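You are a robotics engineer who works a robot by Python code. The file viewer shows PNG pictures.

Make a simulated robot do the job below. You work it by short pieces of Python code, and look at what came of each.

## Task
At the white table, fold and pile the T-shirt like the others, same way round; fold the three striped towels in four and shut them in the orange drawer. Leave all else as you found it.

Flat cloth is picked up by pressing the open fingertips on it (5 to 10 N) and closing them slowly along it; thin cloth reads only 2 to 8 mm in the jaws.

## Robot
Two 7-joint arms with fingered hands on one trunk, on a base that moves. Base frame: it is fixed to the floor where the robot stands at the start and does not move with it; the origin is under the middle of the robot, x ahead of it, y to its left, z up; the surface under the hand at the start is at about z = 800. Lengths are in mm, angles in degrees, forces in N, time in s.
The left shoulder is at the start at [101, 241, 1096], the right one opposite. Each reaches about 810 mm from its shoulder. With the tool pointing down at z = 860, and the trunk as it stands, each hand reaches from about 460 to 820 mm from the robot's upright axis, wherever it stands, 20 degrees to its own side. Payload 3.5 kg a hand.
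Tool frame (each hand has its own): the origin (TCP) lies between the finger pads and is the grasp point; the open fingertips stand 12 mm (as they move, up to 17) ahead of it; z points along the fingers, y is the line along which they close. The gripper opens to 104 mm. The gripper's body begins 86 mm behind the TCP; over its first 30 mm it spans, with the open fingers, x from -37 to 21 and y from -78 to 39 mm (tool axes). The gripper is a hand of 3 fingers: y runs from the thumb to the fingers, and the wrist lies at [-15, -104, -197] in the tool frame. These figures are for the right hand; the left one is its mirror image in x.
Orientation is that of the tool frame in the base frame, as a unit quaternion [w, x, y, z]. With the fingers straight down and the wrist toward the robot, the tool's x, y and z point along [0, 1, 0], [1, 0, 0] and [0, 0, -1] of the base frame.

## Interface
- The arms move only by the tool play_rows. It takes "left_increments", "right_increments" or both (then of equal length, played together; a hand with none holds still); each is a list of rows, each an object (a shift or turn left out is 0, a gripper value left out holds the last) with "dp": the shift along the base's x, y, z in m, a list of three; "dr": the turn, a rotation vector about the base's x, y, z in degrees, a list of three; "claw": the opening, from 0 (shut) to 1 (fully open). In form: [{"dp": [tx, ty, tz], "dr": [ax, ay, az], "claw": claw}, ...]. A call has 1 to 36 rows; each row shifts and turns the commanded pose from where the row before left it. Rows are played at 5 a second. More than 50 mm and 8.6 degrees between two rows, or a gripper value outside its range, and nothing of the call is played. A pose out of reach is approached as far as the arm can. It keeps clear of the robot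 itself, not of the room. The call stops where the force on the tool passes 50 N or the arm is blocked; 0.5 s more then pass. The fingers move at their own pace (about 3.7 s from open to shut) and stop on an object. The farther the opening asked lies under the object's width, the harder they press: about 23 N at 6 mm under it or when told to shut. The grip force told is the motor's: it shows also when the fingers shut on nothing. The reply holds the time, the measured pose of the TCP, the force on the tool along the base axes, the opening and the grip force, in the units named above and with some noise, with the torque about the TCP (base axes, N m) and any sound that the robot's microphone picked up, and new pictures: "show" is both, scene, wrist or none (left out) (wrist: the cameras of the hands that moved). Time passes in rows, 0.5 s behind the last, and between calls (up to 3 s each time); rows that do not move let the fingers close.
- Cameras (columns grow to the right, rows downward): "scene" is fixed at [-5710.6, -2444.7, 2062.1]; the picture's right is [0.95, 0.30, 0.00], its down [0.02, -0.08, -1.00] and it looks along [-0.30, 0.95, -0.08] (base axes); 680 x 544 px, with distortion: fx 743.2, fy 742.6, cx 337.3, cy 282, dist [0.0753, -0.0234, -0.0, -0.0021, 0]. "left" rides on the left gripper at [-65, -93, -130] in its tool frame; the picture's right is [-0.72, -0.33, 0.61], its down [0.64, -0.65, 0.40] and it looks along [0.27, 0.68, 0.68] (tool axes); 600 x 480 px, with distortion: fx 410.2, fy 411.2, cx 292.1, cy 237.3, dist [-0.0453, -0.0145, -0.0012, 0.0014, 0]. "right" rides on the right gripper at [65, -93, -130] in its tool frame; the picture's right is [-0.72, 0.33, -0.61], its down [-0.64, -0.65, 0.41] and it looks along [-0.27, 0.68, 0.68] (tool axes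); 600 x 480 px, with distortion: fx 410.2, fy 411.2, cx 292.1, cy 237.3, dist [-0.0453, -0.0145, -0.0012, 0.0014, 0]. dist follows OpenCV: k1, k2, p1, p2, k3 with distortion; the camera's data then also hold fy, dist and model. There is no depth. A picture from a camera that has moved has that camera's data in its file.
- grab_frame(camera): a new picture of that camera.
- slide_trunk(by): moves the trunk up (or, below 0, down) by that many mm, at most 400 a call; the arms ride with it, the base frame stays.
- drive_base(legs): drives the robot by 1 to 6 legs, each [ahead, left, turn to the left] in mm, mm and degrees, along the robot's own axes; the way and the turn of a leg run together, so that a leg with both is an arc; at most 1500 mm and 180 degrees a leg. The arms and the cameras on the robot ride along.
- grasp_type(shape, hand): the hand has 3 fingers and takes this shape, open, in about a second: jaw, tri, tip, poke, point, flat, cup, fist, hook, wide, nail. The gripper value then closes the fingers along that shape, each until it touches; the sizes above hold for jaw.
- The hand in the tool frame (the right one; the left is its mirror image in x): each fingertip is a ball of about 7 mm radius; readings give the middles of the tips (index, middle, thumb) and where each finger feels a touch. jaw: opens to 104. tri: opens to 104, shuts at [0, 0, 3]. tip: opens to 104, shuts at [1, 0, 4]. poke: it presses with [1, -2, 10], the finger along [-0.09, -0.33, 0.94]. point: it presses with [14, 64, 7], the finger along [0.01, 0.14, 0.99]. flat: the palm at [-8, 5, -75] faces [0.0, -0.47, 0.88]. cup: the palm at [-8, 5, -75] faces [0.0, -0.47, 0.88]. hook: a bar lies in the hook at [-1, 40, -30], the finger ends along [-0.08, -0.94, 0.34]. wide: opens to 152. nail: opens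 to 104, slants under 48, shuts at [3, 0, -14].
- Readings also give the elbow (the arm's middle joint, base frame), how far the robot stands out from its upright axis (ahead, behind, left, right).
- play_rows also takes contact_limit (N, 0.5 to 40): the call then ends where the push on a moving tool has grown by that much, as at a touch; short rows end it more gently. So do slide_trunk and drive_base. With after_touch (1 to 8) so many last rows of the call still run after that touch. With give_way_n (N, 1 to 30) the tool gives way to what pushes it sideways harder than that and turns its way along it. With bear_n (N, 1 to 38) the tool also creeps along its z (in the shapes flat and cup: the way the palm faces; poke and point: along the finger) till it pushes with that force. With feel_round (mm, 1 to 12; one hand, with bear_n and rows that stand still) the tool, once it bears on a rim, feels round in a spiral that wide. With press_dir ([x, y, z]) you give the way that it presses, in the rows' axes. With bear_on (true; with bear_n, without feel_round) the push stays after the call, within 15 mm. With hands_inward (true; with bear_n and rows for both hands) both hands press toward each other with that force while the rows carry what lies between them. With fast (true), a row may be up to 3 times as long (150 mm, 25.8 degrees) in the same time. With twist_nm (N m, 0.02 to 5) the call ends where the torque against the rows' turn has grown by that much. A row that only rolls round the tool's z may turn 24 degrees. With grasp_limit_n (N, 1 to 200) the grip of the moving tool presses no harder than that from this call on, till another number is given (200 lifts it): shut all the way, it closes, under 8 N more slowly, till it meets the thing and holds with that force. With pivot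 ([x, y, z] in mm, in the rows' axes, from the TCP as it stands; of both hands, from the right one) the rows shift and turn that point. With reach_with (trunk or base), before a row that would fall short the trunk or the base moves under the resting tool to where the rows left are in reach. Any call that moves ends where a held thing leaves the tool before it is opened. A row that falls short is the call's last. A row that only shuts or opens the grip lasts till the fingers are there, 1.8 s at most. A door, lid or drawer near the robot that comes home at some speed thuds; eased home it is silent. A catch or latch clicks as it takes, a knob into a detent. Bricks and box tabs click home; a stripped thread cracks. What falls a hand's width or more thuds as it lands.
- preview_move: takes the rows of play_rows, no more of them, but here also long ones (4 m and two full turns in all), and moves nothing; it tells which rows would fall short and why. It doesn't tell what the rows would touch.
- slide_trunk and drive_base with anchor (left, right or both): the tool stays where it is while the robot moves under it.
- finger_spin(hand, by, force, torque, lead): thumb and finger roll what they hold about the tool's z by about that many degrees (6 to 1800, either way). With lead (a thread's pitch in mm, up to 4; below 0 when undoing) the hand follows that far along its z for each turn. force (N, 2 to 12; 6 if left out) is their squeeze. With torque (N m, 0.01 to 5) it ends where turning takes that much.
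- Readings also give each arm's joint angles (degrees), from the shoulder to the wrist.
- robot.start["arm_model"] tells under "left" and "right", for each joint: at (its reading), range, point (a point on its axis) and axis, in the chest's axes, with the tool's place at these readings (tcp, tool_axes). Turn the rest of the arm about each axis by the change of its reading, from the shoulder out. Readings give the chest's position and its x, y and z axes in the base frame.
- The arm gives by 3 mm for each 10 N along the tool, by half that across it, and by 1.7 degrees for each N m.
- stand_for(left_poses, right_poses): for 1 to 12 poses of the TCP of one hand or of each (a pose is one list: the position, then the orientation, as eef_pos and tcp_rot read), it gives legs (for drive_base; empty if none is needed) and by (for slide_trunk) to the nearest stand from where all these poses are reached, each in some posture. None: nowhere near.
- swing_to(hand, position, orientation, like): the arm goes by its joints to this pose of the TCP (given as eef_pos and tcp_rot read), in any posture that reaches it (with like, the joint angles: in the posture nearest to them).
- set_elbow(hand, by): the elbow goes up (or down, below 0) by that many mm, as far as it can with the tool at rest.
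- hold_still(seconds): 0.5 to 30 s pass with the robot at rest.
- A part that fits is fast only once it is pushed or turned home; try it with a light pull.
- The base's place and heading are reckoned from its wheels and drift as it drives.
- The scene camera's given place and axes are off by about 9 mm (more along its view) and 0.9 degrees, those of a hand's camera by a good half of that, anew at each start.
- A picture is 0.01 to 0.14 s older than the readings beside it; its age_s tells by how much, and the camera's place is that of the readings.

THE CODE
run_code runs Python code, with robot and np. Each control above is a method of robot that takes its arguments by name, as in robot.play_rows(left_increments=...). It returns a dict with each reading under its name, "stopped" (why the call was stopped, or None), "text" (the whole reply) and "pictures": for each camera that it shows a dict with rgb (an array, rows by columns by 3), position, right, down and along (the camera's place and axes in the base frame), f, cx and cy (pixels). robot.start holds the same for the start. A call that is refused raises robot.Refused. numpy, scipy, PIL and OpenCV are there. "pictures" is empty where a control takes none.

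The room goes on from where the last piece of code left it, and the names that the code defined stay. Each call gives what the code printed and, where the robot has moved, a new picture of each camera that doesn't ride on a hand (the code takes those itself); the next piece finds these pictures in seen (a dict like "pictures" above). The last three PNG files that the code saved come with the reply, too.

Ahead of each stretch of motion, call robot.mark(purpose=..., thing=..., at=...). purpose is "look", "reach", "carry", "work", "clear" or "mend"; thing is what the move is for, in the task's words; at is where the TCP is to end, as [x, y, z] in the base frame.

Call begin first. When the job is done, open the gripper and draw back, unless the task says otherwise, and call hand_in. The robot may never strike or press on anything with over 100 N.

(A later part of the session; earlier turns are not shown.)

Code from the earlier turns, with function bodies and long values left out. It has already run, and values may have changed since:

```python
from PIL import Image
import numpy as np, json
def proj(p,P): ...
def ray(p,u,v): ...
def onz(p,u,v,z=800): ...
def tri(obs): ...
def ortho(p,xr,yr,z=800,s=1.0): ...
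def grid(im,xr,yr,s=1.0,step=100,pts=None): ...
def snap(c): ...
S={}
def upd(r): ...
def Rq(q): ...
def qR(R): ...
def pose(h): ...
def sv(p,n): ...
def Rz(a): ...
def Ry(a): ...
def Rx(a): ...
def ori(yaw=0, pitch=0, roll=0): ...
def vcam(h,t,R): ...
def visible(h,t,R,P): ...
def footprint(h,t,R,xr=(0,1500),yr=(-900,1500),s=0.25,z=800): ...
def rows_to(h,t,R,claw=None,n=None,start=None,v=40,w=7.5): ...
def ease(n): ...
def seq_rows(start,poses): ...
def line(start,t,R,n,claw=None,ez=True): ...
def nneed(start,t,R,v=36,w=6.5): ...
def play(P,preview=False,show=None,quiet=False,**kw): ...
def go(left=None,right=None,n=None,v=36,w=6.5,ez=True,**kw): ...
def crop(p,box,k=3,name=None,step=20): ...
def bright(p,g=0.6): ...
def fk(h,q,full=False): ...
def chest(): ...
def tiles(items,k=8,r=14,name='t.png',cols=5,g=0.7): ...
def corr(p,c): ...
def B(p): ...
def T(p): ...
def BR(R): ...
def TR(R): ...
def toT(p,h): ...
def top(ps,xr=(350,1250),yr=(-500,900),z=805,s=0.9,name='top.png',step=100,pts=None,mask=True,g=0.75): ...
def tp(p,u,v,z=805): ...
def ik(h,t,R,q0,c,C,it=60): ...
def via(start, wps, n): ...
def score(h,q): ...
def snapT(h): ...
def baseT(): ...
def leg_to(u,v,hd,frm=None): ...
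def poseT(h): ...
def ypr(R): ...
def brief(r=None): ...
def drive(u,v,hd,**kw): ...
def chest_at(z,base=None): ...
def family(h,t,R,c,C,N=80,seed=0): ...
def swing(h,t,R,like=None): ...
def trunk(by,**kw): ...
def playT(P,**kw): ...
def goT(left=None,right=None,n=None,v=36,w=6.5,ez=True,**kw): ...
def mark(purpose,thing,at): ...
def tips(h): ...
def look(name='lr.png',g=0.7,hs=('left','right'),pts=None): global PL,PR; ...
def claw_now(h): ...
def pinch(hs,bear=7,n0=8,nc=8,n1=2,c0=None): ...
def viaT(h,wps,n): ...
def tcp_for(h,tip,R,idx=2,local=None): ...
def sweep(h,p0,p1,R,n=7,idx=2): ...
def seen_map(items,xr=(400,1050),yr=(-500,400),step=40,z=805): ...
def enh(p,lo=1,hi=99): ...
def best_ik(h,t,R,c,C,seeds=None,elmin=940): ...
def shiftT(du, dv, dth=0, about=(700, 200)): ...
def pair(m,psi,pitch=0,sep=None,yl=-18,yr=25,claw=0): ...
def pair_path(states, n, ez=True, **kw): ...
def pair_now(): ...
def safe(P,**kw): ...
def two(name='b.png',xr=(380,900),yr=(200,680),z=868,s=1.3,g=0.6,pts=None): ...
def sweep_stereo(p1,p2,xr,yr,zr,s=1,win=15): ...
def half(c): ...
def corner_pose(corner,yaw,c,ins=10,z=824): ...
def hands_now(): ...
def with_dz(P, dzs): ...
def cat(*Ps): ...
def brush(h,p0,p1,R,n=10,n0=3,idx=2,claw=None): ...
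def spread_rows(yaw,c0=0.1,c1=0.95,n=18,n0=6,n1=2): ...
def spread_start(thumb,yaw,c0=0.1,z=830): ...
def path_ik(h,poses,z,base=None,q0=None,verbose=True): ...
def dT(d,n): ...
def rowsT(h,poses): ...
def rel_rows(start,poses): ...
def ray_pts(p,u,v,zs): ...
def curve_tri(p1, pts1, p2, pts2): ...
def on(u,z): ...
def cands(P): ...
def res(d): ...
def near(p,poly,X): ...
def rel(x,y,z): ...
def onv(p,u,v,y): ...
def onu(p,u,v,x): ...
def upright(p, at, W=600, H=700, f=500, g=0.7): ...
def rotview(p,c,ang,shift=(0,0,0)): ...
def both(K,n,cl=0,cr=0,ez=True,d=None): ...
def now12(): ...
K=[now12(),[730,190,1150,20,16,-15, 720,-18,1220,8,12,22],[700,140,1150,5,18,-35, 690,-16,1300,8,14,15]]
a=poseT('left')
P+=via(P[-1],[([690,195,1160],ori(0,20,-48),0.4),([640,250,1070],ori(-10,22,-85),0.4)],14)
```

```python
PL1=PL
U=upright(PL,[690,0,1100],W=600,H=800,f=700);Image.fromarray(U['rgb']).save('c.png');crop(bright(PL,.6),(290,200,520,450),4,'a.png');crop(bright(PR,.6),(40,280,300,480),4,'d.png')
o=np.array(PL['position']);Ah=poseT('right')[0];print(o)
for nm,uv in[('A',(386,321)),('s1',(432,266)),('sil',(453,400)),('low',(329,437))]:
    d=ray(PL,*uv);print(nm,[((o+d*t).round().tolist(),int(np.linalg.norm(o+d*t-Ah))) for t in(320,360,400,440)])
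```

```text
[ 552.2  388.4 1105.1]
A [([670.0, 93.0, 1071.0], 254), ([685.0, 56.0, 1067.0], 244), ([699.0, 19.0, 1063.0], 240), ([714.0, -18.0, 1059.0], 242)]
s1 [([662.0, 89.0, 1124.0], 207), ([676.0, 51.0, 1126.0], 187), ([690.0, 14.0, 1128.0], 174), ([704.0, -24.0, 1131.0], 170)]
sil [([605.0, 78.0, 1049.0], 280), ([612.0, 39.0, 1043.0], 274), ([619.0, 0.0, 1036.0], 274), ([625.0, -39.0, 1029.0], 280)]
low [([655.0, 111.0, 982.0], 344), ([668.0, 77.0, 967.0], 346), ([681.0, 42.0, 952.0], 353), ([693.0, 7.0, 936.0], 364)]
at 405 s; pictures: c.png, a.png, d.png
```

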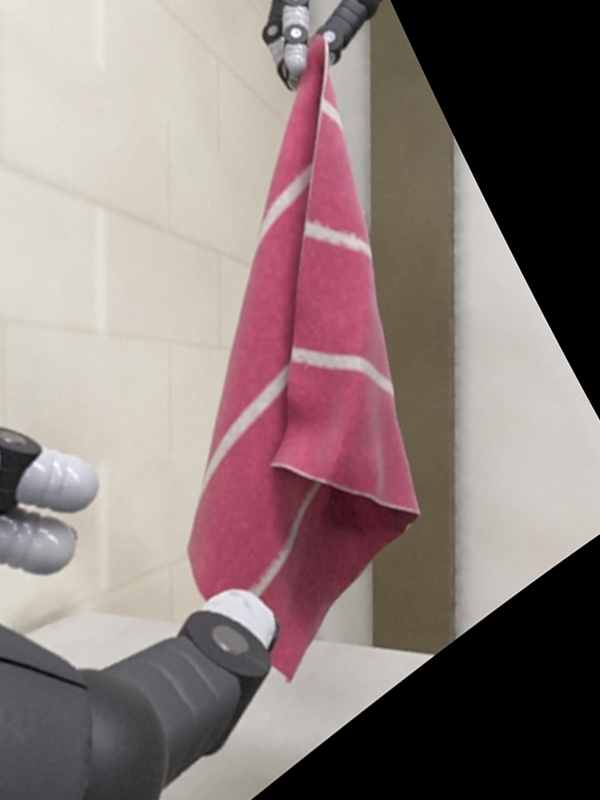

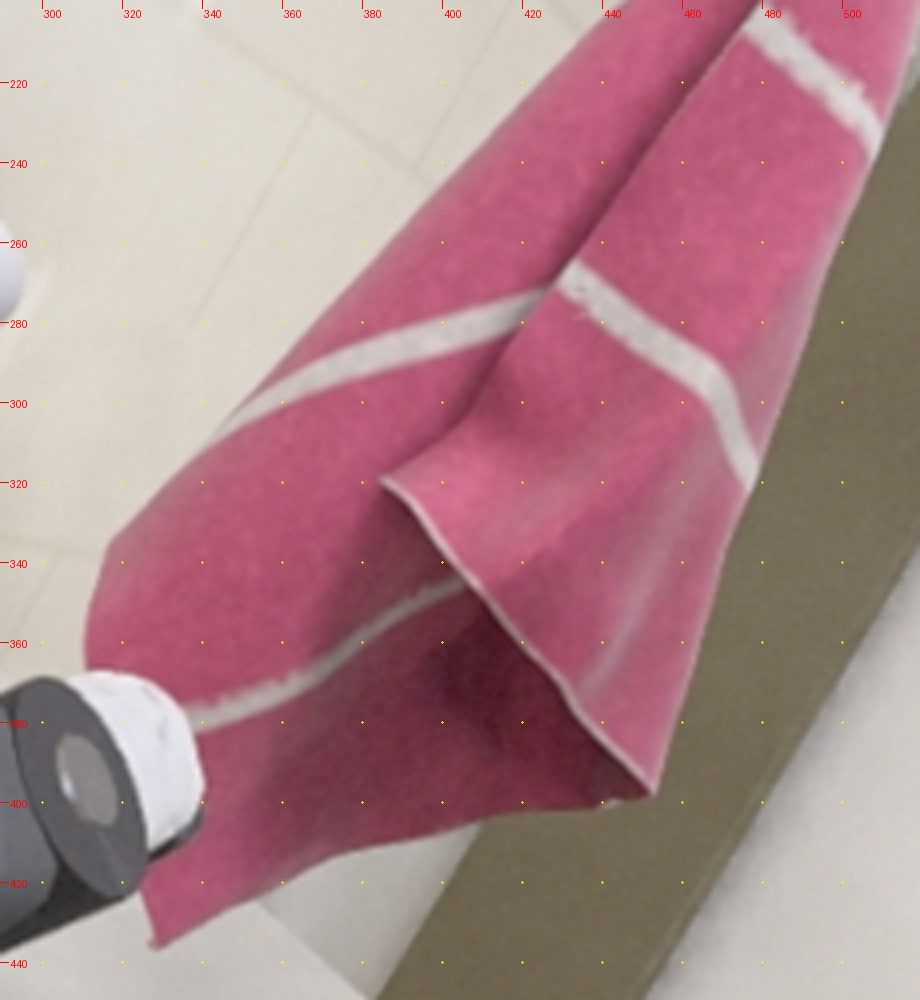

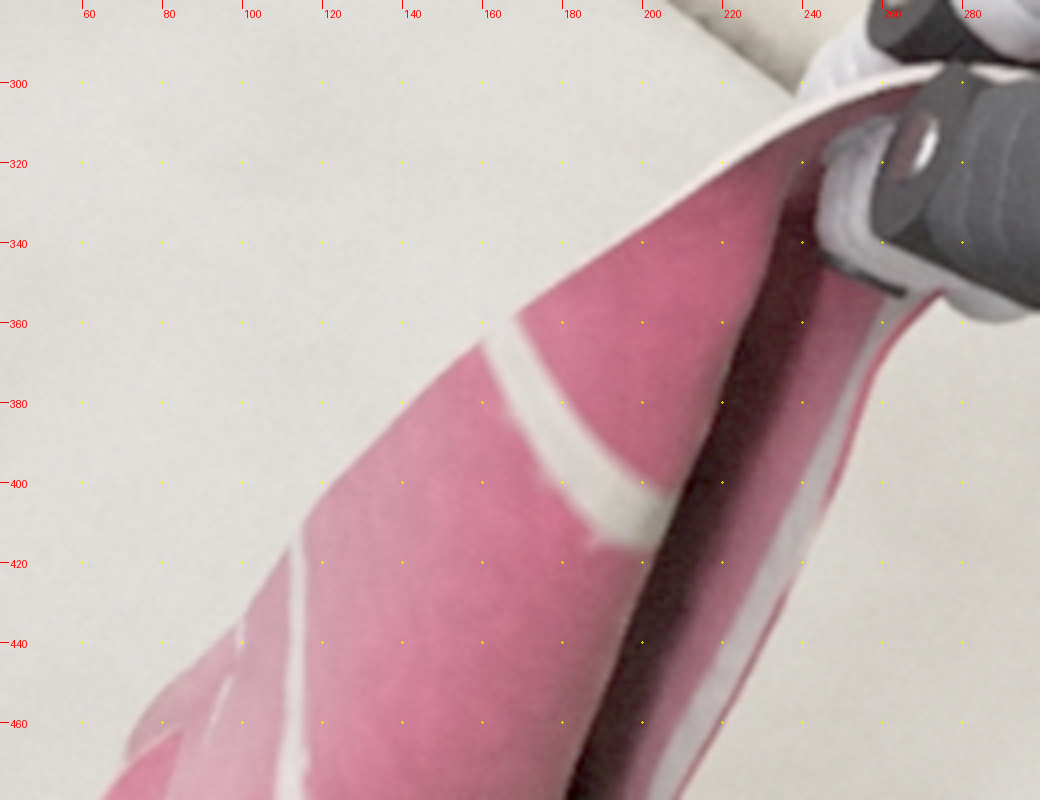

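```python
Rg=ori(-10,0,-107);zz=Rg.apply([0,0,1]);tr=poseT('right')[0]
Ag=np.array([652,25,1075.])
mark('reach','pink striped towel: its left corner',Ag)
r=safe({'left':line(poseT('left'),Ag-zz*160,Rg,13,0.35),'right':line(poseT('right'),tr,ori(48,14,15),13,0)})
look();PL2=PL;crop(bright(PL,.6),(300,200,600,480),3,'a.png')
```

```text
left [ 679.4  175.  1028.9] ypr [  -9.9    0.1 -106.8] F [ 0.6 -3.4 -3.3] w 37.2 gf 0.1 q [63, 47, -94, 93, 49, 40, 114] elb [ 438.  551. 1090.]
right [ 690.   -16.  1300.4] ypr [47.9 14.1 15.2] F [ 0.1  0.1 -0.2] w 0.0 gf 22.9 q [99, 38, -43, 88, 100, -86, 12] elb [ 504. -299. 1248.]
t 409.3 base [189.8 109.7   0.5] trunk [-314.0, 440.0] chest [ 232.6  108.3 1218.2] tilt 6.8 out [560.0, 240.0, 510.0, 490.0]
   left joints allow a turn about the tool's z of [80.0, -50.0]
   right joints allow a turn about the tool's z of [140.0, -70.0]
at 410 s; pictures: scene, lr.png, a.png
```

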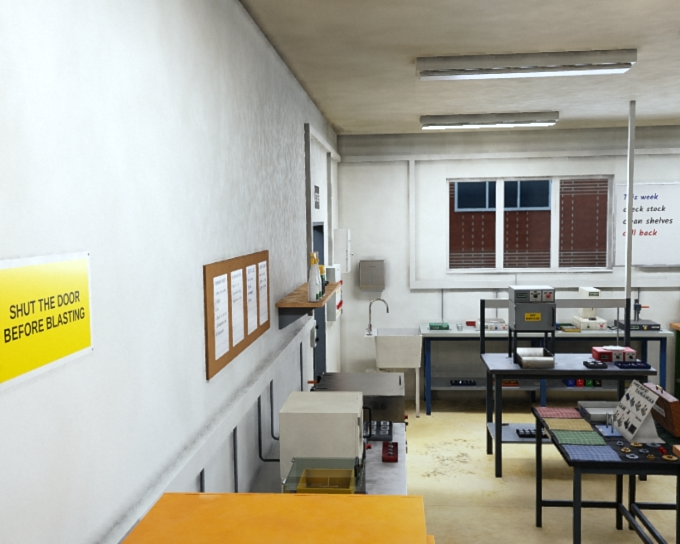

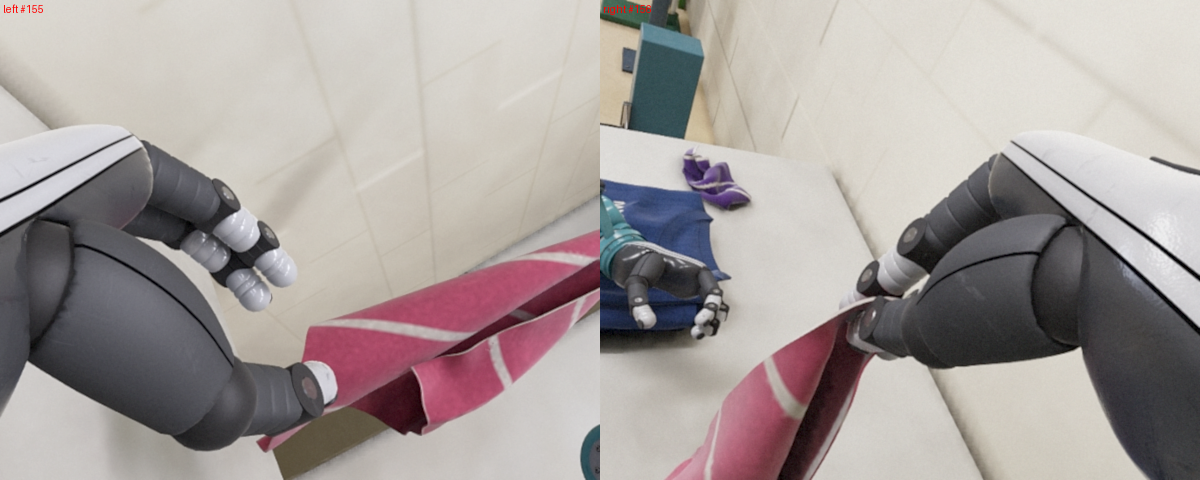

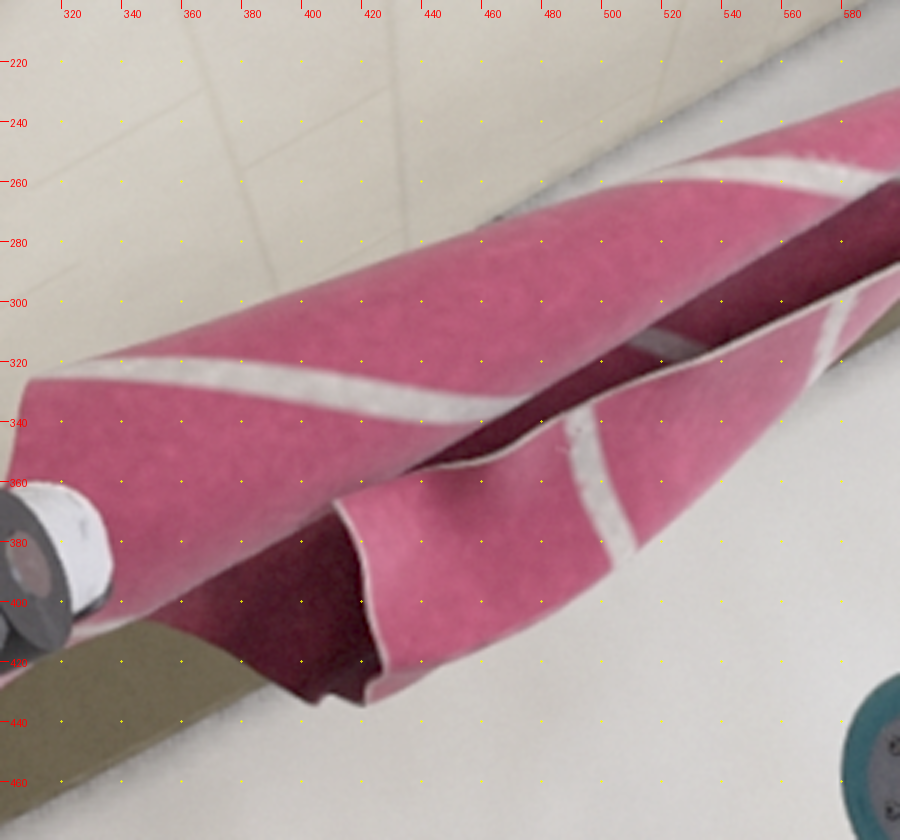

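```python
V0=rotview(PL1,np.array([690,-16,0]),39.7)
for nm,a,b in[('A',(385,320),(411,366)),('s1',(431,267),(492,336)),('low',(328,437),(258,443)),('sil',(453,398),(421,434)),('s2',(479,204),(582,296))]:
    print(nm,tri([(V0,*a),(PL2,*b)]))
curve_tri(PL2,[(411,366),(418,380),(421,392),(423,406),(427,422)],V0,[(385,320),(394,326),(408,346),(432,372),(453,398)])
curve_tri(PL2,[(411,366),(435,357),(462,352),(492,336)],V0,[(385,320),(400,308),(412,290),(431,267),(479,204)])
curve_tri(PL2,[(311,324),(370,324),(420,333),(460,337)],V0,[(342,309),(360,297),(390,285),(424,274)])
```

```text
A (array([ 671.2,   20.4, 1065.2]), [array([ 0.6, -1.6]), array([-1.7,  1.4])])
s1 (array([ 664.3,   11.1, 1126.9]), [array([ 0.1, -0.3]), array([-0.3,  0.2])])
low (array([677.4,   5.2, 936.5]), [array([ 0.3, -0.5]), array([-0.6,  0.5])])
sil (array([ 633.2,  -53.9, 1041.9]), [array([ 2.9, -6.9]), array([-5.9,  5.3])])
s2 (array([ 658.5,    4.8, 1196.9]), [array([ 0.1, -1. ]), array([-1. ,  0.7])])
(411, 366) [ 671.   20. 1067.] 3.4
(418, 380) [ 660.   26. 1066.] 1.0
(421, 392) [ 654.   17. 1064.] 0.2
(423, 406) [ 646.   11. 1060.] 0.3
(427, 422) [ 636.    7. 1057.] 0.3
(411, 366) [ 672.   18. 1067.] 0.2
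(435, 357) [ 670.   13. 1085.] 0.2
(462, 352) [ 664.   15. 1103.] 0.2
(492, 336) [ 664.   11. 1127.] 0.7
(311, 324) [ 728.   38. 1018.] 25.7
(370, 324) [ 704.   45. 1056.] 0.2
(420, 333) [ 685.   36. 1083.] 0.3
(460, 337) [ 673.   21. 1107.] 0.1
at 410 s; pictures: none, as the robot has not moved
```

```python
c0=np.array([690,-16,0.])
tf=lambda p:Rz(20).apply(np.array(p,float)-c0)+c0
Rg=ori(-30,0,-107);zz=Rg.apply([0,0,1]);yy=Rg.apply([0,1,0])
tF=lambda F:tf(F)-yy*23-zz*3
PLp=viaT('left',[(tF([712,100,1065]),Rg,0.3),(tF([692,56,1078]),Rg,0.3)],11)
r=safe({'left':PLp,'right':line(poseT('right'),tr,ori(68,14,15),11,0)})
look('a.png',hs=('left',),pts=[tf([671,20,1066])]);PL3=PL
r=safe({'left':line(poseT('left'),tF([696,22,1078]),Rg,5,0.3)})
look('c.png',hs=('left',),pts=[tf([671,20,1066])]);PL4=PL
Image.fromarray(np.hstack([np.array(crop(bright(p,.6),(200,200,480,480),2)) for p in(PL3,PL4)])).save('d.png')
```

```text
left [ 648.2   66.  1077.2] ypr [ -30.2   -0.1 -107.1] F [ 0.5 -1.7 -2.8] w 29.6 gf 0.1 q [77, 32, -102, 88, 40, 41, 131] elb [ 502.  486. 1118.]
right [ 690.3  -16.3 1299.8] ypr [67.7 13.5 14.8] F [-0.8  0.1 -0.2] w 0.0 gf 23.1 q [100, 30, -41, 72, 109, -95, -11] elb [ 524. -265. 1255.]
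t 412.5 base [189.8 109.7   0.5] trunk [-314.0, 440.0] chest [ 232.2  108.2 1219.2] tilt 6.7 out [560.0, 240.0, 450.0, 450.0]
   left joints allow a turn about the tool's z of [80.0, -40.0]
   right joints allow a turn about the tool's z of [150.0, -40.0]
left [ 664.6   36.3 1077.2] ypr [ -30.2   -0.1 -107.1] F [ 0.2 -2.2 -2.7] w 29.6 gf 0.1 q [77, 26, -101, 81, 40, 41, 132] elb [ 515.  456. 1114.]
right [ 690.4  -16.4 1299.9] ypr [67.6 13.6 14.8] F [-0.7  0.4  0. ] w 0.0 gf 23.0 q [100, 30, -41, 72, 109, -95, -11] elb [ 524. -265. 1255.]
t 414.0 base [189.8 109.7   0.5] trunk [-314.0, 440.0] chest [ 232.3  108.3 1219.2] tilt 6.7 out [560.0, 240.0, 420.0, 450.0]
   left joints allow a turn about the tool's z of [60.0, -40.0]
at 414 s; pictures: scene, a.png, c.png, d.png
```

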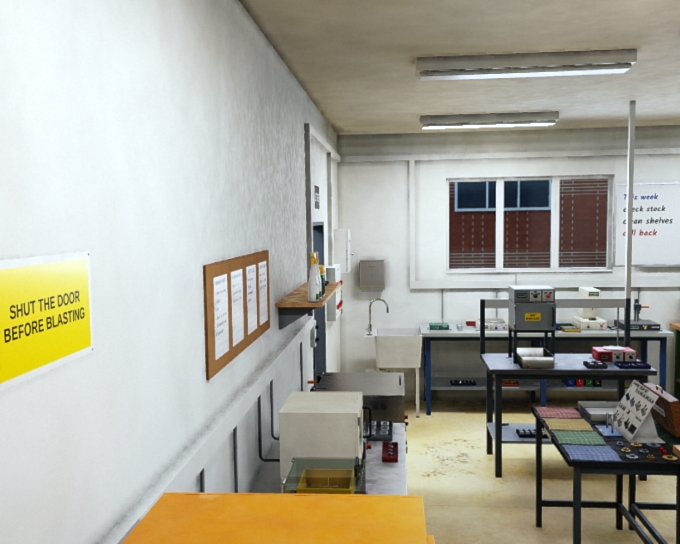

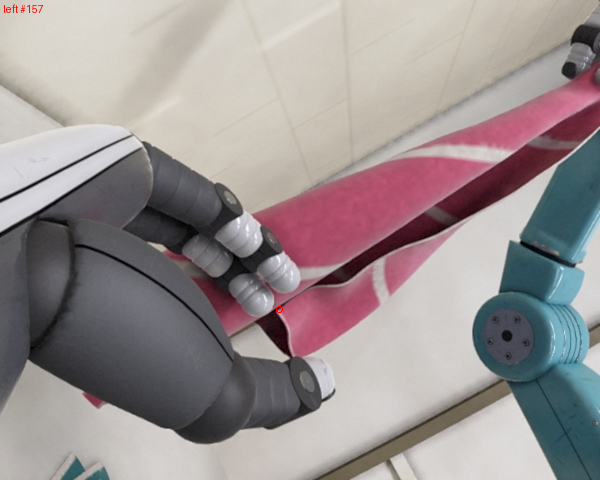

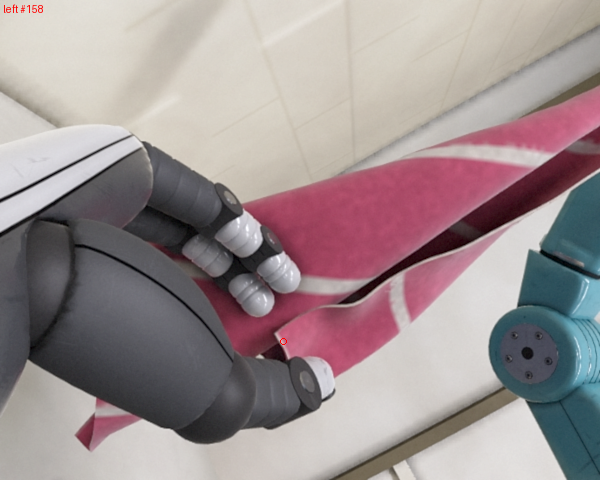

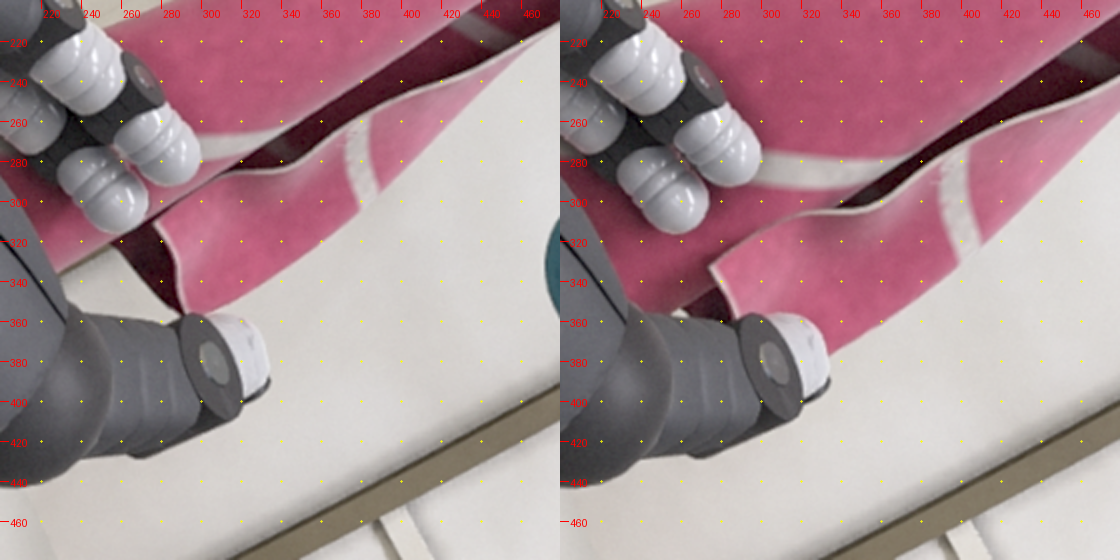

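```python
t,R=poseT('left')
for z in(1064,1066,1068,1070):
    X=onz(PL4,274,332,z);print(z,X.round(1),R.inv().apply(X-t).round(1),onz(PL3,277,309,z).round(1))
print(tf([671,20,1066]),S['left_fingertips'])
X=onz(PL4,396,274,1127);print(X,R.inv().apply(X-t).round(1),tf([664,11,1127]))
```

```text
1064 [ 665.6   10.9 1064. ] [18.9 13.7 16.6] [ 661.     5.6 1064. ]
1066 [ 665.2   20.6 1066. ] [14.6  8.4  9.4] [ 659.9   17.2 1066. ]
1068 [ 664.7   30.4 1068. ] [10.3  3.1  2.1] [ 658.9   28.8 1068. ]
1070 [ 664.3   40.1 1070. ] [ 6.  -2.2 -5.2] [ 657.9   40.4 1070. ]
[ 659.8   11.3 1066. ] [[-5.6, 23.1, 4.0], [11.7, 21.6, 3.7], [0.0, -23.5, 3.1]]
[ 662.1    0.  1127. ] [-38.1  16.   45.7] [ 656.3    0.5 1127. ]
at 414 s; pictures: none, as the robot has not moved
```

```python
t=poseT('left')[0]
P=viaT('left',[(t+yy*11+zz*2,Rg,0.3),(t+yy*11+zz*16+[0,0,-2],Rg,0.3),(t+yy*8+zz*32+[0,0,-5],Rg,0.3)],8)
r=safe({'left':P});look('c.png',hs=('left',));crop(bright(PL,.6),(180,200,480,480),3,'d.png')
```

```text
left [ 655.5    4.8 1081.1] ypr [ -29.6   -0.1 -107.2] F [ 0.5 -2.5 -2.7] w 29.6 gf 0.0 q [75, 23, -98, 83, 42, 36, 129] elb [ 517.  440. 1106.]
right [ 690.5  -16.5 1299.9] ypr [67.6 13.6 14.8] F [-0.8  0.3  0. ] w 0.0 gf 23.0 q [100, 30, -41, 72, 109, -95, -11] elb [ 524. -265. 1255.]
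t 416.1 base [189.8 109.7   0.5] trunk [-314.0, 440.0] chest [ 232.2  108.2 1219.2] tilt 6.7 out [560.0, 240.0, 400.0, 450.0]
   left joints allow a turn about the tool's z of [60.0, -40.0]
at 417 s; pictures: scene, c.png, d.png
```

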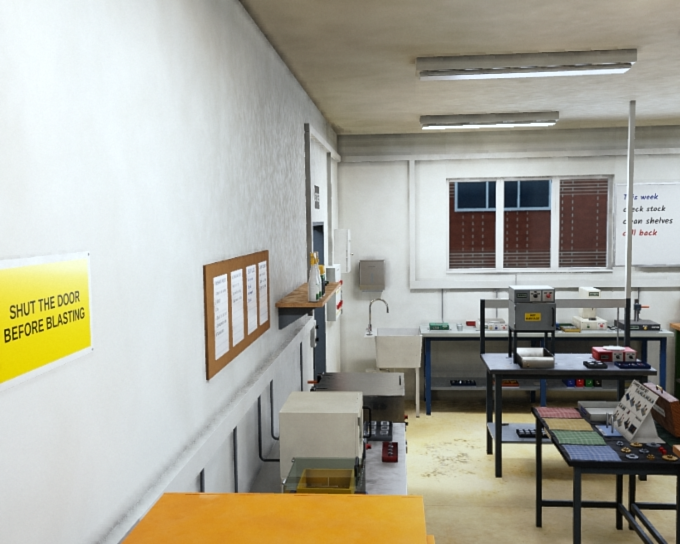

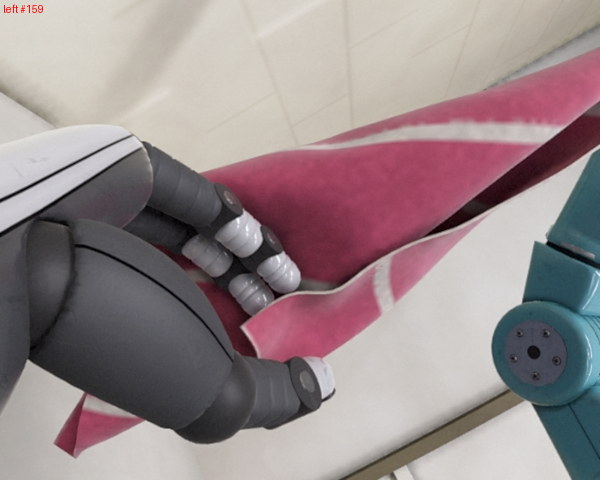

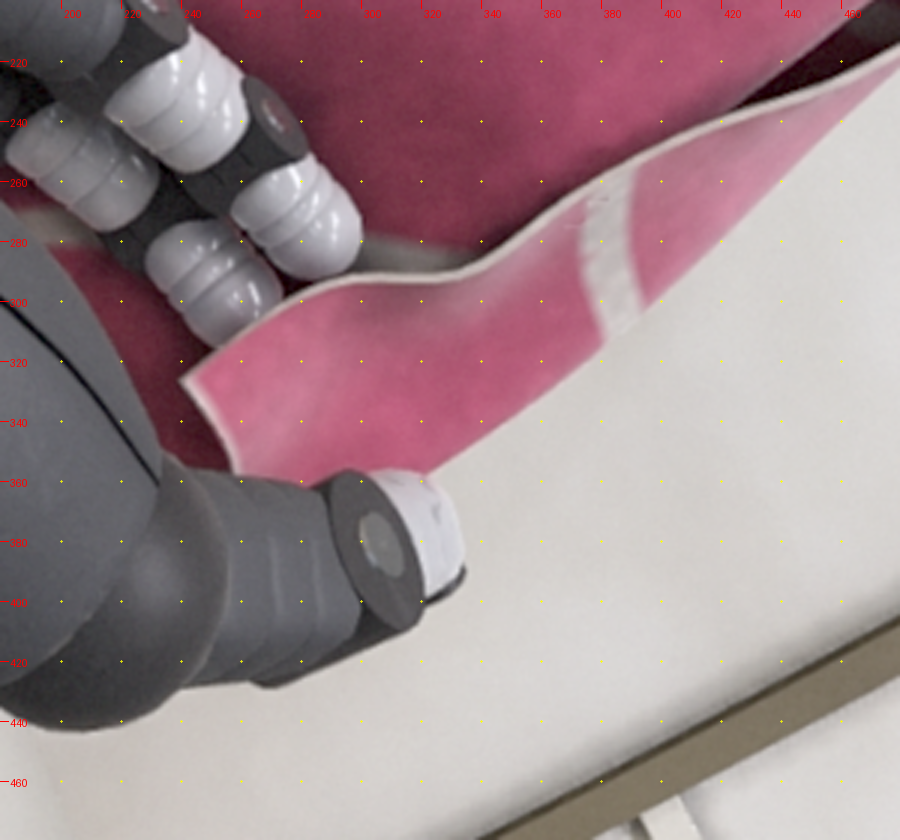

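```python
t,R=poseT('left')
for z in(1064,1066,1068):
    X=onz(PL,240,326,z);print(z,X.round(1),R.inv().apply(X-t).round(1))
P=line((t,R),t+zz*9+[0,0,-2],Rg,3,0.3)
r=playT({'left':P+[(P[-1][0],Rg,0.0)]*4})
look();crop(bright(PL,.6),(180,200,480,480),3,'d.png')
```

```text
1064 [ 663.5   14.1 1064. ] [ 12.8   2.3 -16.5]
1066 [ 662.7   21.3 1066. ] [  9.1  -1.9 -21.6]
1068 [ 661.9   28.6 1068. ] [  5.5  -6.2 -26.7]
left [ 651.7   -2.  1082. ] ypr [ -30.1    0.3 -106.8] F [ 1.  -2.2 -3.2] w 0.0 gf 22.5 q [75, 22, -98, 82, 42, 36, 129] elb [ 519.  435. 1105.]
right [ 690.5  -16.5 1299.9] ypr [67.6 13.6 14.8] F [-0.6  0.4 -0.3] w 0.0 gf 23.1 q [100, 30, -41, 72, 109, -95, -11] elb [ 524. -265. 1255.]
t 420.7 base [189.8 109.7   0.5] trunk [-314.0, 440.0] chest [ 232.3  108.3 1219.2] tilt 6.7 out [560.0, 240.0, 390.0, 450.0]
   left_mean force [1.17, -1.93, -3.24]
   right_mean force [-0.61, 0.09, -0.15]
   left joints allow a turn about the tool's z of [60.0, -40.0]
at 422 s; pictures: scene, lr.png, d.png
```

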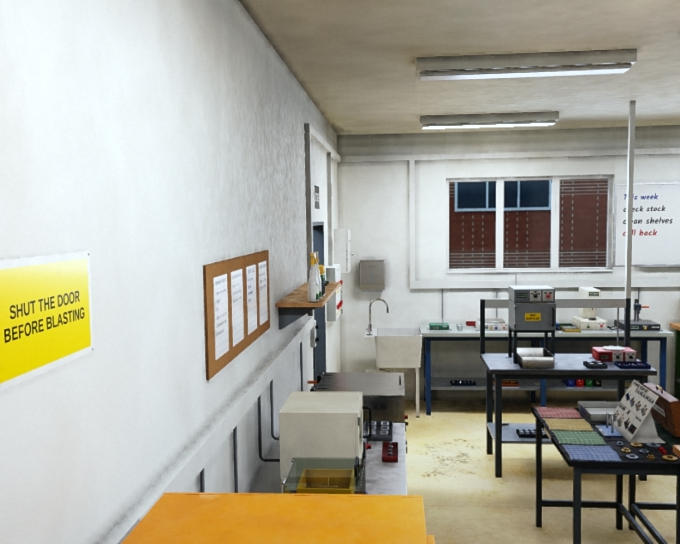

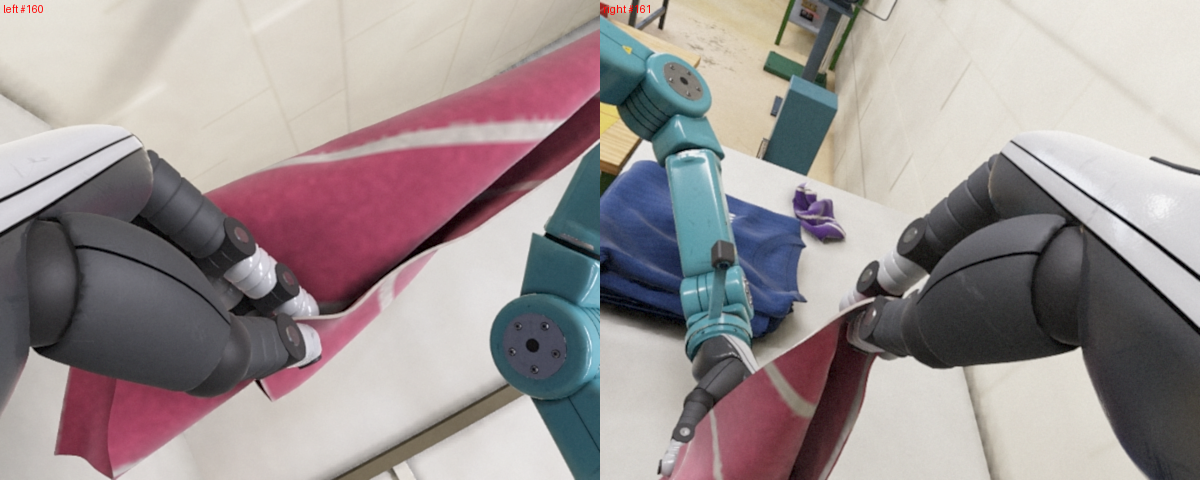

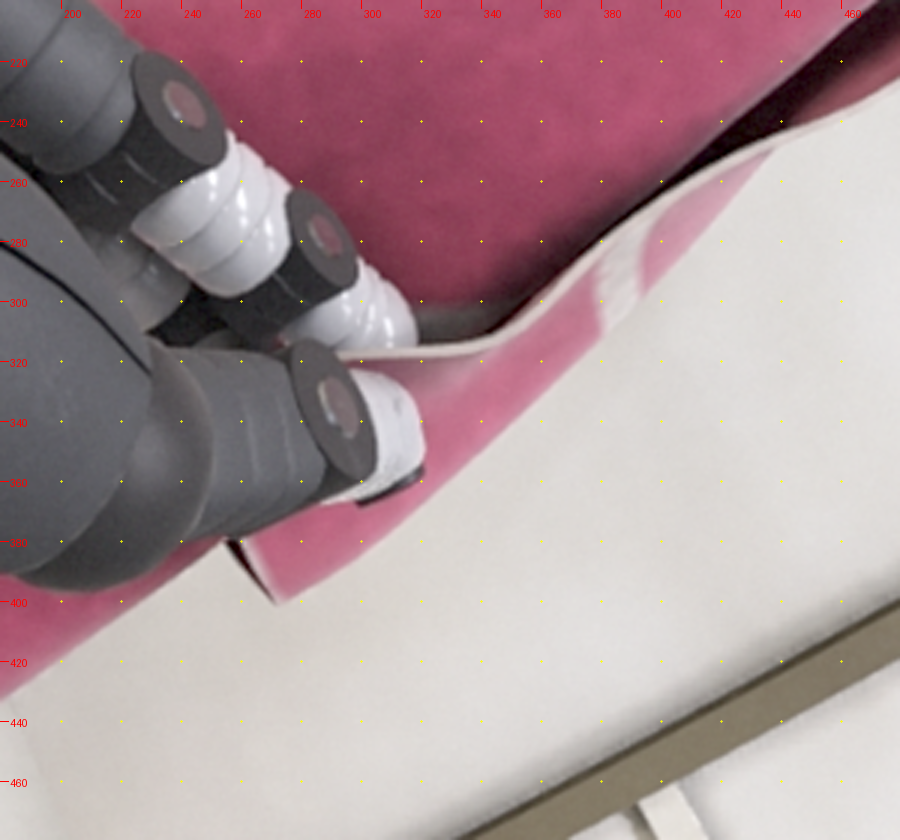

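```python
mark('work','pink striped towel: spread it',[760,216,1110])
K=[now12(),[675,105,1095,-22,2,-80, 700,-20,1285,48,14,18],[720,185,1108,-14,6,-50, 730,-22,1200,26,12,22],[765,216,1110,-8,8,-20, 765,-26,1110,8,8,22]]
P=both(K,24);print([int(np.linalg.norm(a[0]-b[0])) for a,b in zip(P['left'],P['right'])])
r=safe(P);look()
```

```text
[221, 221, 221, 222, 224, 225, 227, 228, 228, 228, 227, 226, 226, 226, 226, 227, 229, 230, 232, 234, 236, 238, 240, 242]
NOT PLAYED: left hand would fall short: row 19, 20, 21 (row 19: joint 3, 7 at its end (1 is at the shoulder); short by 4.0 mm and 3.0 degrees; another posture of the arm reaches the last pose; with reach_with the robot looks for a place from which the rows are in reach)
left fingertips at the last pose, as now bent (base frame): [[711.0, 360.0, 1108.0], [710.0, 376.0, 1102.0], [698.0, 365.0, 1105.0]]
right fingertips at the last pose, as now bent (base frame): [[761.0, 141.0, 1109.0], [765.0, 122.0, 1103.0], [759.0, 132.0, 1107.0]]
Traceback (most recent call last):
  File "code145", line 4, in <module>
    r=safe(P);look()
  File "code50", line 28, in safe
    if 'every row' not in r['text']: print('NOT PLAYED:',r['text']);raise RuntimeError('out of reach')
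                                                                    ^^^^^^^^^^^^^^^^^^^^^^^^^^^^^^^^^^
RuntimeError: out of reach
at 422 s; pictures: scene
```

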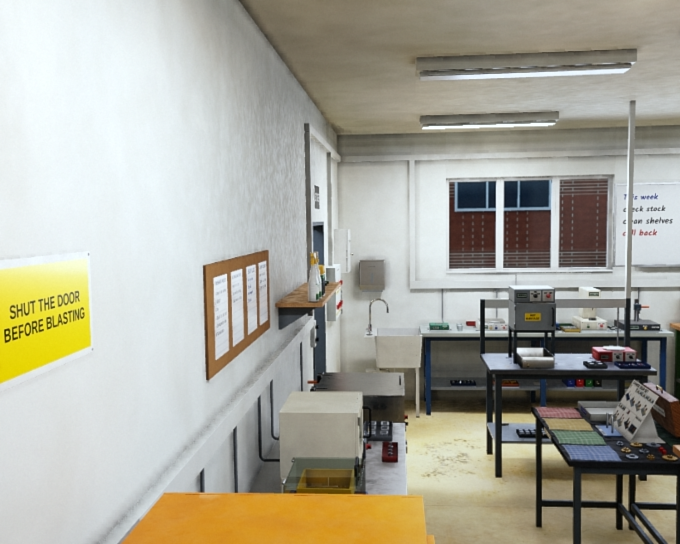

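```python
for m1,m2 in[((-12,12,-82),(0,16,-50)),((-8,18,-82),(2,20,-50)),((-15,8,-82),(-2,10,-50))]:
    K=[now12(),[675,105,1095,*m1, 700,-20,1285,48,14,18],[720,185,1108,*m2, 730,-22,1200,26,12,22],[765,216,1110,-5,8,-20, 765,-26,1110,8,8,22]]
    P=both(K,24);r=playT(P,preview=True)
    if 'every row' in r['text']:break
r=safe(P);look()
```

```text
every row is in reach
left fingertips at the last pose, as now bent (base frame): [[711.0, 360.0, 1109.0], [710.0, 376.0, 1102.0], [699.0, 364.0, 1105.0]]
right fingertips at the last pose, as now bent (base frame): [[761.0, 141.0, 1109.0], [765.0, 122.0, 1103.0], [758.0, 132.0, 1107.0]]
left [ 765.2  216.  1109.7] ypr [ -5.    7.7 -19.8] F [ 0.4 -1.5 -0.7] w 0.0 gf 22.7 q [98, 43, -81, 105, 64, -60, 68] elb [ 489.  535. 1228.]
right [ 764.2  -25.3 1110.3] ypr [ 8.1  8.2 22.1] F [-0.3  0.2  0.1] w 0.0 gf 22.7 q [79, 44, -56, 105, 63, -68, 53] elb [ 480. -325. 1162.]
t 427.2 base [189.8 109.7   0.5] trunk [-314.0, 440.0] chest [ 231.9  108.2 1220.4] tilt 6.7 out [620.0, 240.0, 490.0, 510.0]
   left joints allow a turn about the tool's z of [120.0, -130.0]
   right joints allow a turn about the tool's z of [140.0, -120.0]
at 429 s; pictures: scene, lr.png
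```

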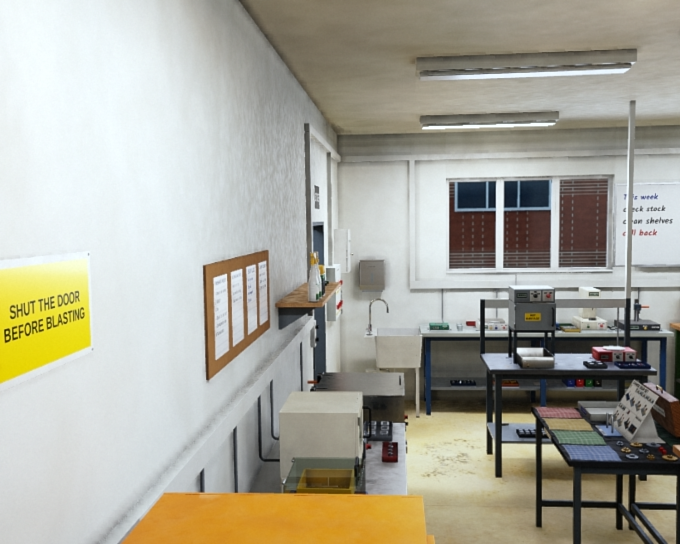

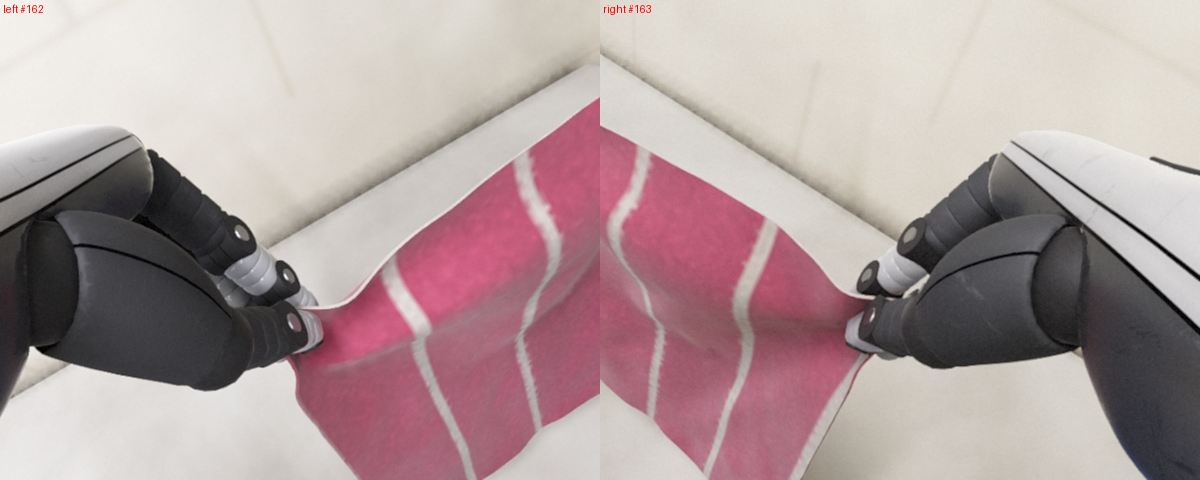

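```python
print(tri([(PL,522,155),(PR,42,146)]));print(tri([(PL,538,430),(PR,52,418)]));print(tri([(PL,553,240),(PR,14,235)]));print(tri([(PL,521,340),(PR,60,330)]))
for p,uv in[(PL,(388,265)),(PL,(470,479)),(PL,(357,479)),(PL,(298,398)),(PR,(171,222)),(PR,(108,475)),(PR,(200,479))]:print(uv,onu(p,*uv,765).round())
print(tips('left'),tips('right'))
```

```text
(array([ 766.7,  102.2, 1121.5]), [array([-0.9, -1.3]), array([-0.8,  1.2])])
(array([754.4,  99.1, 850.9]), [array([-2.2, -2.8]), array([-2.3,  2.5])])
(array([ 749.4,  100.7, 1080.8]), [array([2.5, 2.8]), array([ 2.3, -2.6])])
(array([770.9, 100.3, 970.3]), [array([-0.9, -1.1]), array([-0.8,  1. ])])
(388, 265) [ 765.  171. 1108.]
(470, 479) [765. 161. 787.]
(357, 479) [765. 239. 935.]
(298, 398) [ 765.  234. 1060.]
(171, 222) [ 765.   30. 1129.]
(108, 475) [765.  42. 781.]
(200, 479) [765. -35. 919.]
[[ 768.6  207.2 1108.3]
 [ 763.3  223.3 1105.2]
 [ 760.7  211.2 1107.6]] [[ 767.7  -16.2 1109.1]
 [ 766.8  -36.2 1101.7]
 [ 761.3  -25.1 1106.9]]
at 429 s; pictures: none, as the robot has not moved
```

```python
def st(u,z,pitch,vc=20,sep=247,yl=-5,yr=6,rl=-19,rr=21,du=0,dz=0):
    return [u+du/2,vc+sep/2,z+dz/2,yl,pitch,rl, u-du/2,vc-sep/2,z-dz/2,yr,pitch,rr]
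mark('work','pink striped towel: first fold',[900,143,946])
K=[now12(),st(745,1090,6,vc=45,sep=245),st(765,1068,4),st(800,1042,2),st(850,995,0),st(900,946,0)]
P=both(K,22);r=playT(P,preview=True)
K2=[st(900,946,0),st(835,897,20),st(790,838,35)];P2=both(K2,14)
r=playT(cat(P,P2),preview=True)
```

```text
every row is in reach
left fingertips at the last pose, as now bent (base frame): [[859.0, 318.0, 944.0], [850.0, 332.0, 942.0], [850.0, 321.0, 945.0]]
right fingertips at the last pose, as now bent (base frame): [[911.0, 95.0, 944.0], [913.0, 76.0, 939.0], [907.0, 85.0, 943.0]]
every row is in reach
left fingertips at the last pose, as now bent (base frame): [[753.0, 294.0, 839.0], [746.0, 308.0, 833.0], [745.0, 296.0, 834.0]]
right fingertips at the last pose, as now bent (base frame): [[804.0, 71.0, 838.0], [810.0, 52.0, 832.0], [802.0, 61.0, 833.0]]
at 430 s; pictures: scene
```

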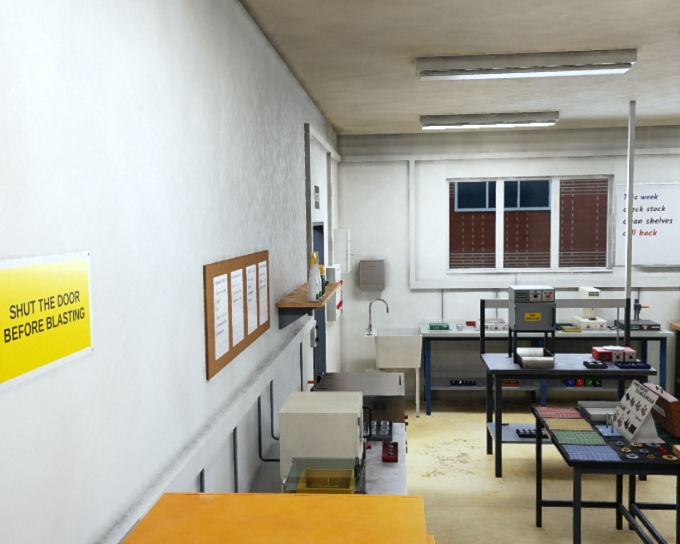

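```python
K=[now12(),st(742,1100,6,vc=45,sep=245),st(748,1080,5,vc=21),st(775,1062,3),st(815,1030,2)]
r=safe(both(K,15));look();two(xr=(650,1000),yr=(-200,200),z=803,s=1.5)
```

```text
left [ 814.7  142.6 1030.6] ypr [ -4.9   2.3 -19.2] F [ 0.3 -2.2 -0.5] w 0.0 gf 22.3 q [92, 24, -85, 82, 61, -56, 65] elb [ 536.  450. 1197.]
right [ 815.1 -103.7 1029.7] ypr [ 6.1  2.2 20.9] F [-0.6  1.   0.4] w 0.0 gf 23.1 q [74, 45, -57, 85, 70, -61, 35] elb [ 472. -328. 1143.]
t 433.3 base [189.8 109.7   0.5] trunk [-314.0, 440.0] chest [ 232.1  108.2 1219.5] tilt 6.7 out [670.0, 240.0, 410.0, 510.0]
   left joints allow a turn about the tool's z of [80.0, -80.0]
   right joints allow a turn about the tool's z of [110.0, -70.0]
at 434 s; pictures: scene, lr.png, b.png
```

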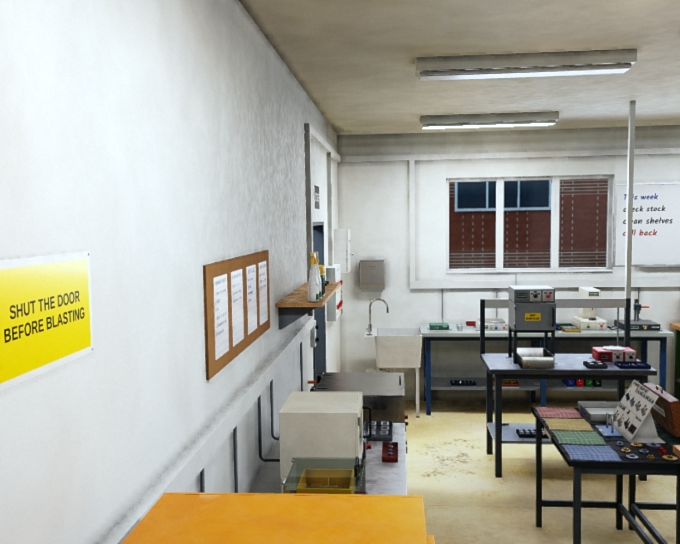

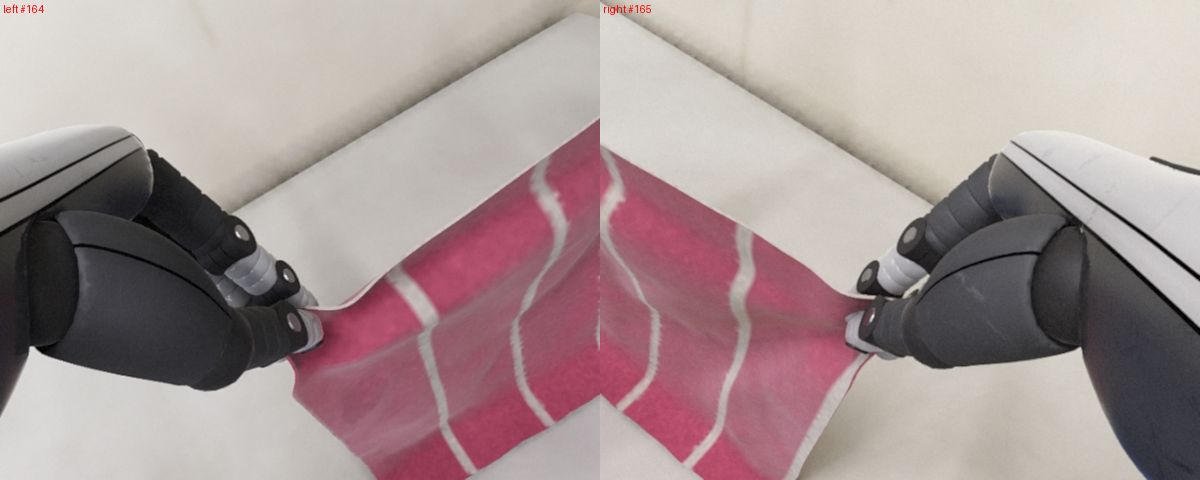

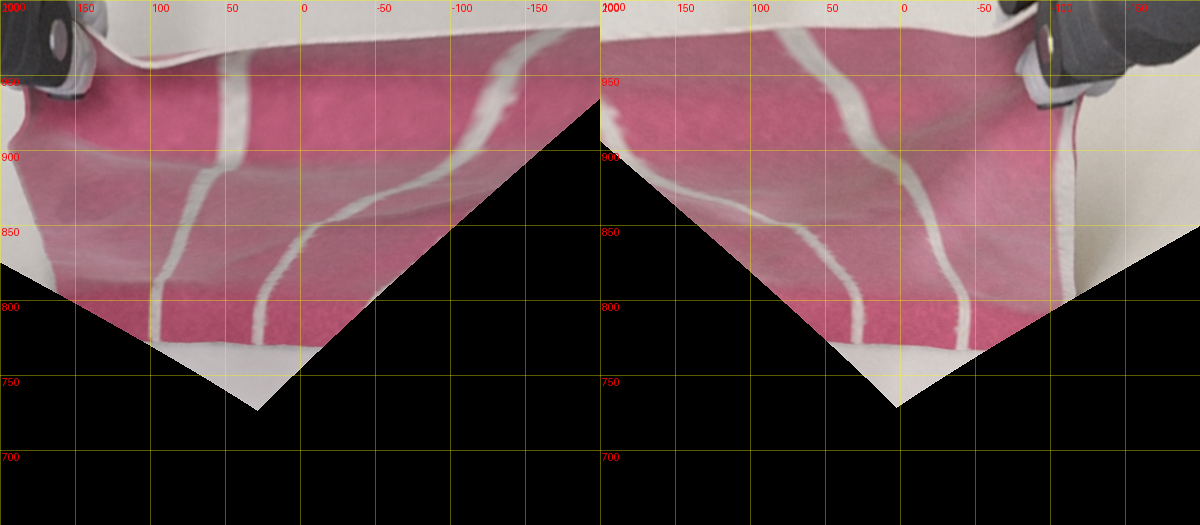

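```python
Pa=both([now12(),st(860,986,0,sep=245,du=2),st(901,946,0,sep=245,du=4)],9)
Pb=both([st(901,946,0,sep=245,du=4),st(868,927,10,sep=245,du=4),st(828,889,22,sep=245,du=4)],10)
r=safe(cat(Pa,Pb));look();two(xr=(650,1000),yr=(-200,200),z=803,s=1.5)
```

```text
left [829.9 143.3 889.2] ypr [ -5.1  21.9 -19.1] F [ 0.7 -2.4 -0.9] w 0.0 gf 23.4 q [68, 24, -84, 80, 9, -37, 88] elb [ 502.  448. 1082.]
right [ 825.8 -102.2  889.7] ypr [ 5.9 21.6 20.8] F [-0.1  1.4 -0.2] w 0.0 gf 23.2 q [48, 44, -54, 84, 44, -24, 37] elb [ 422. -323. 1055.]
t 438.0 base [189.8 109.7   0.5] trunk [-314.0, 440.0] chest [ 231.9  108.4 1220.7] tilt 6.6 out [670.0, 240.0, 410.0, 510.0]
   left joints allow a turn about the tool's z of [90.0, -110.0]
   right joints allow a turn about the tool's z of [140.0, 0.0]
at 438 s; pictures: scene, lr.png, b.png
```

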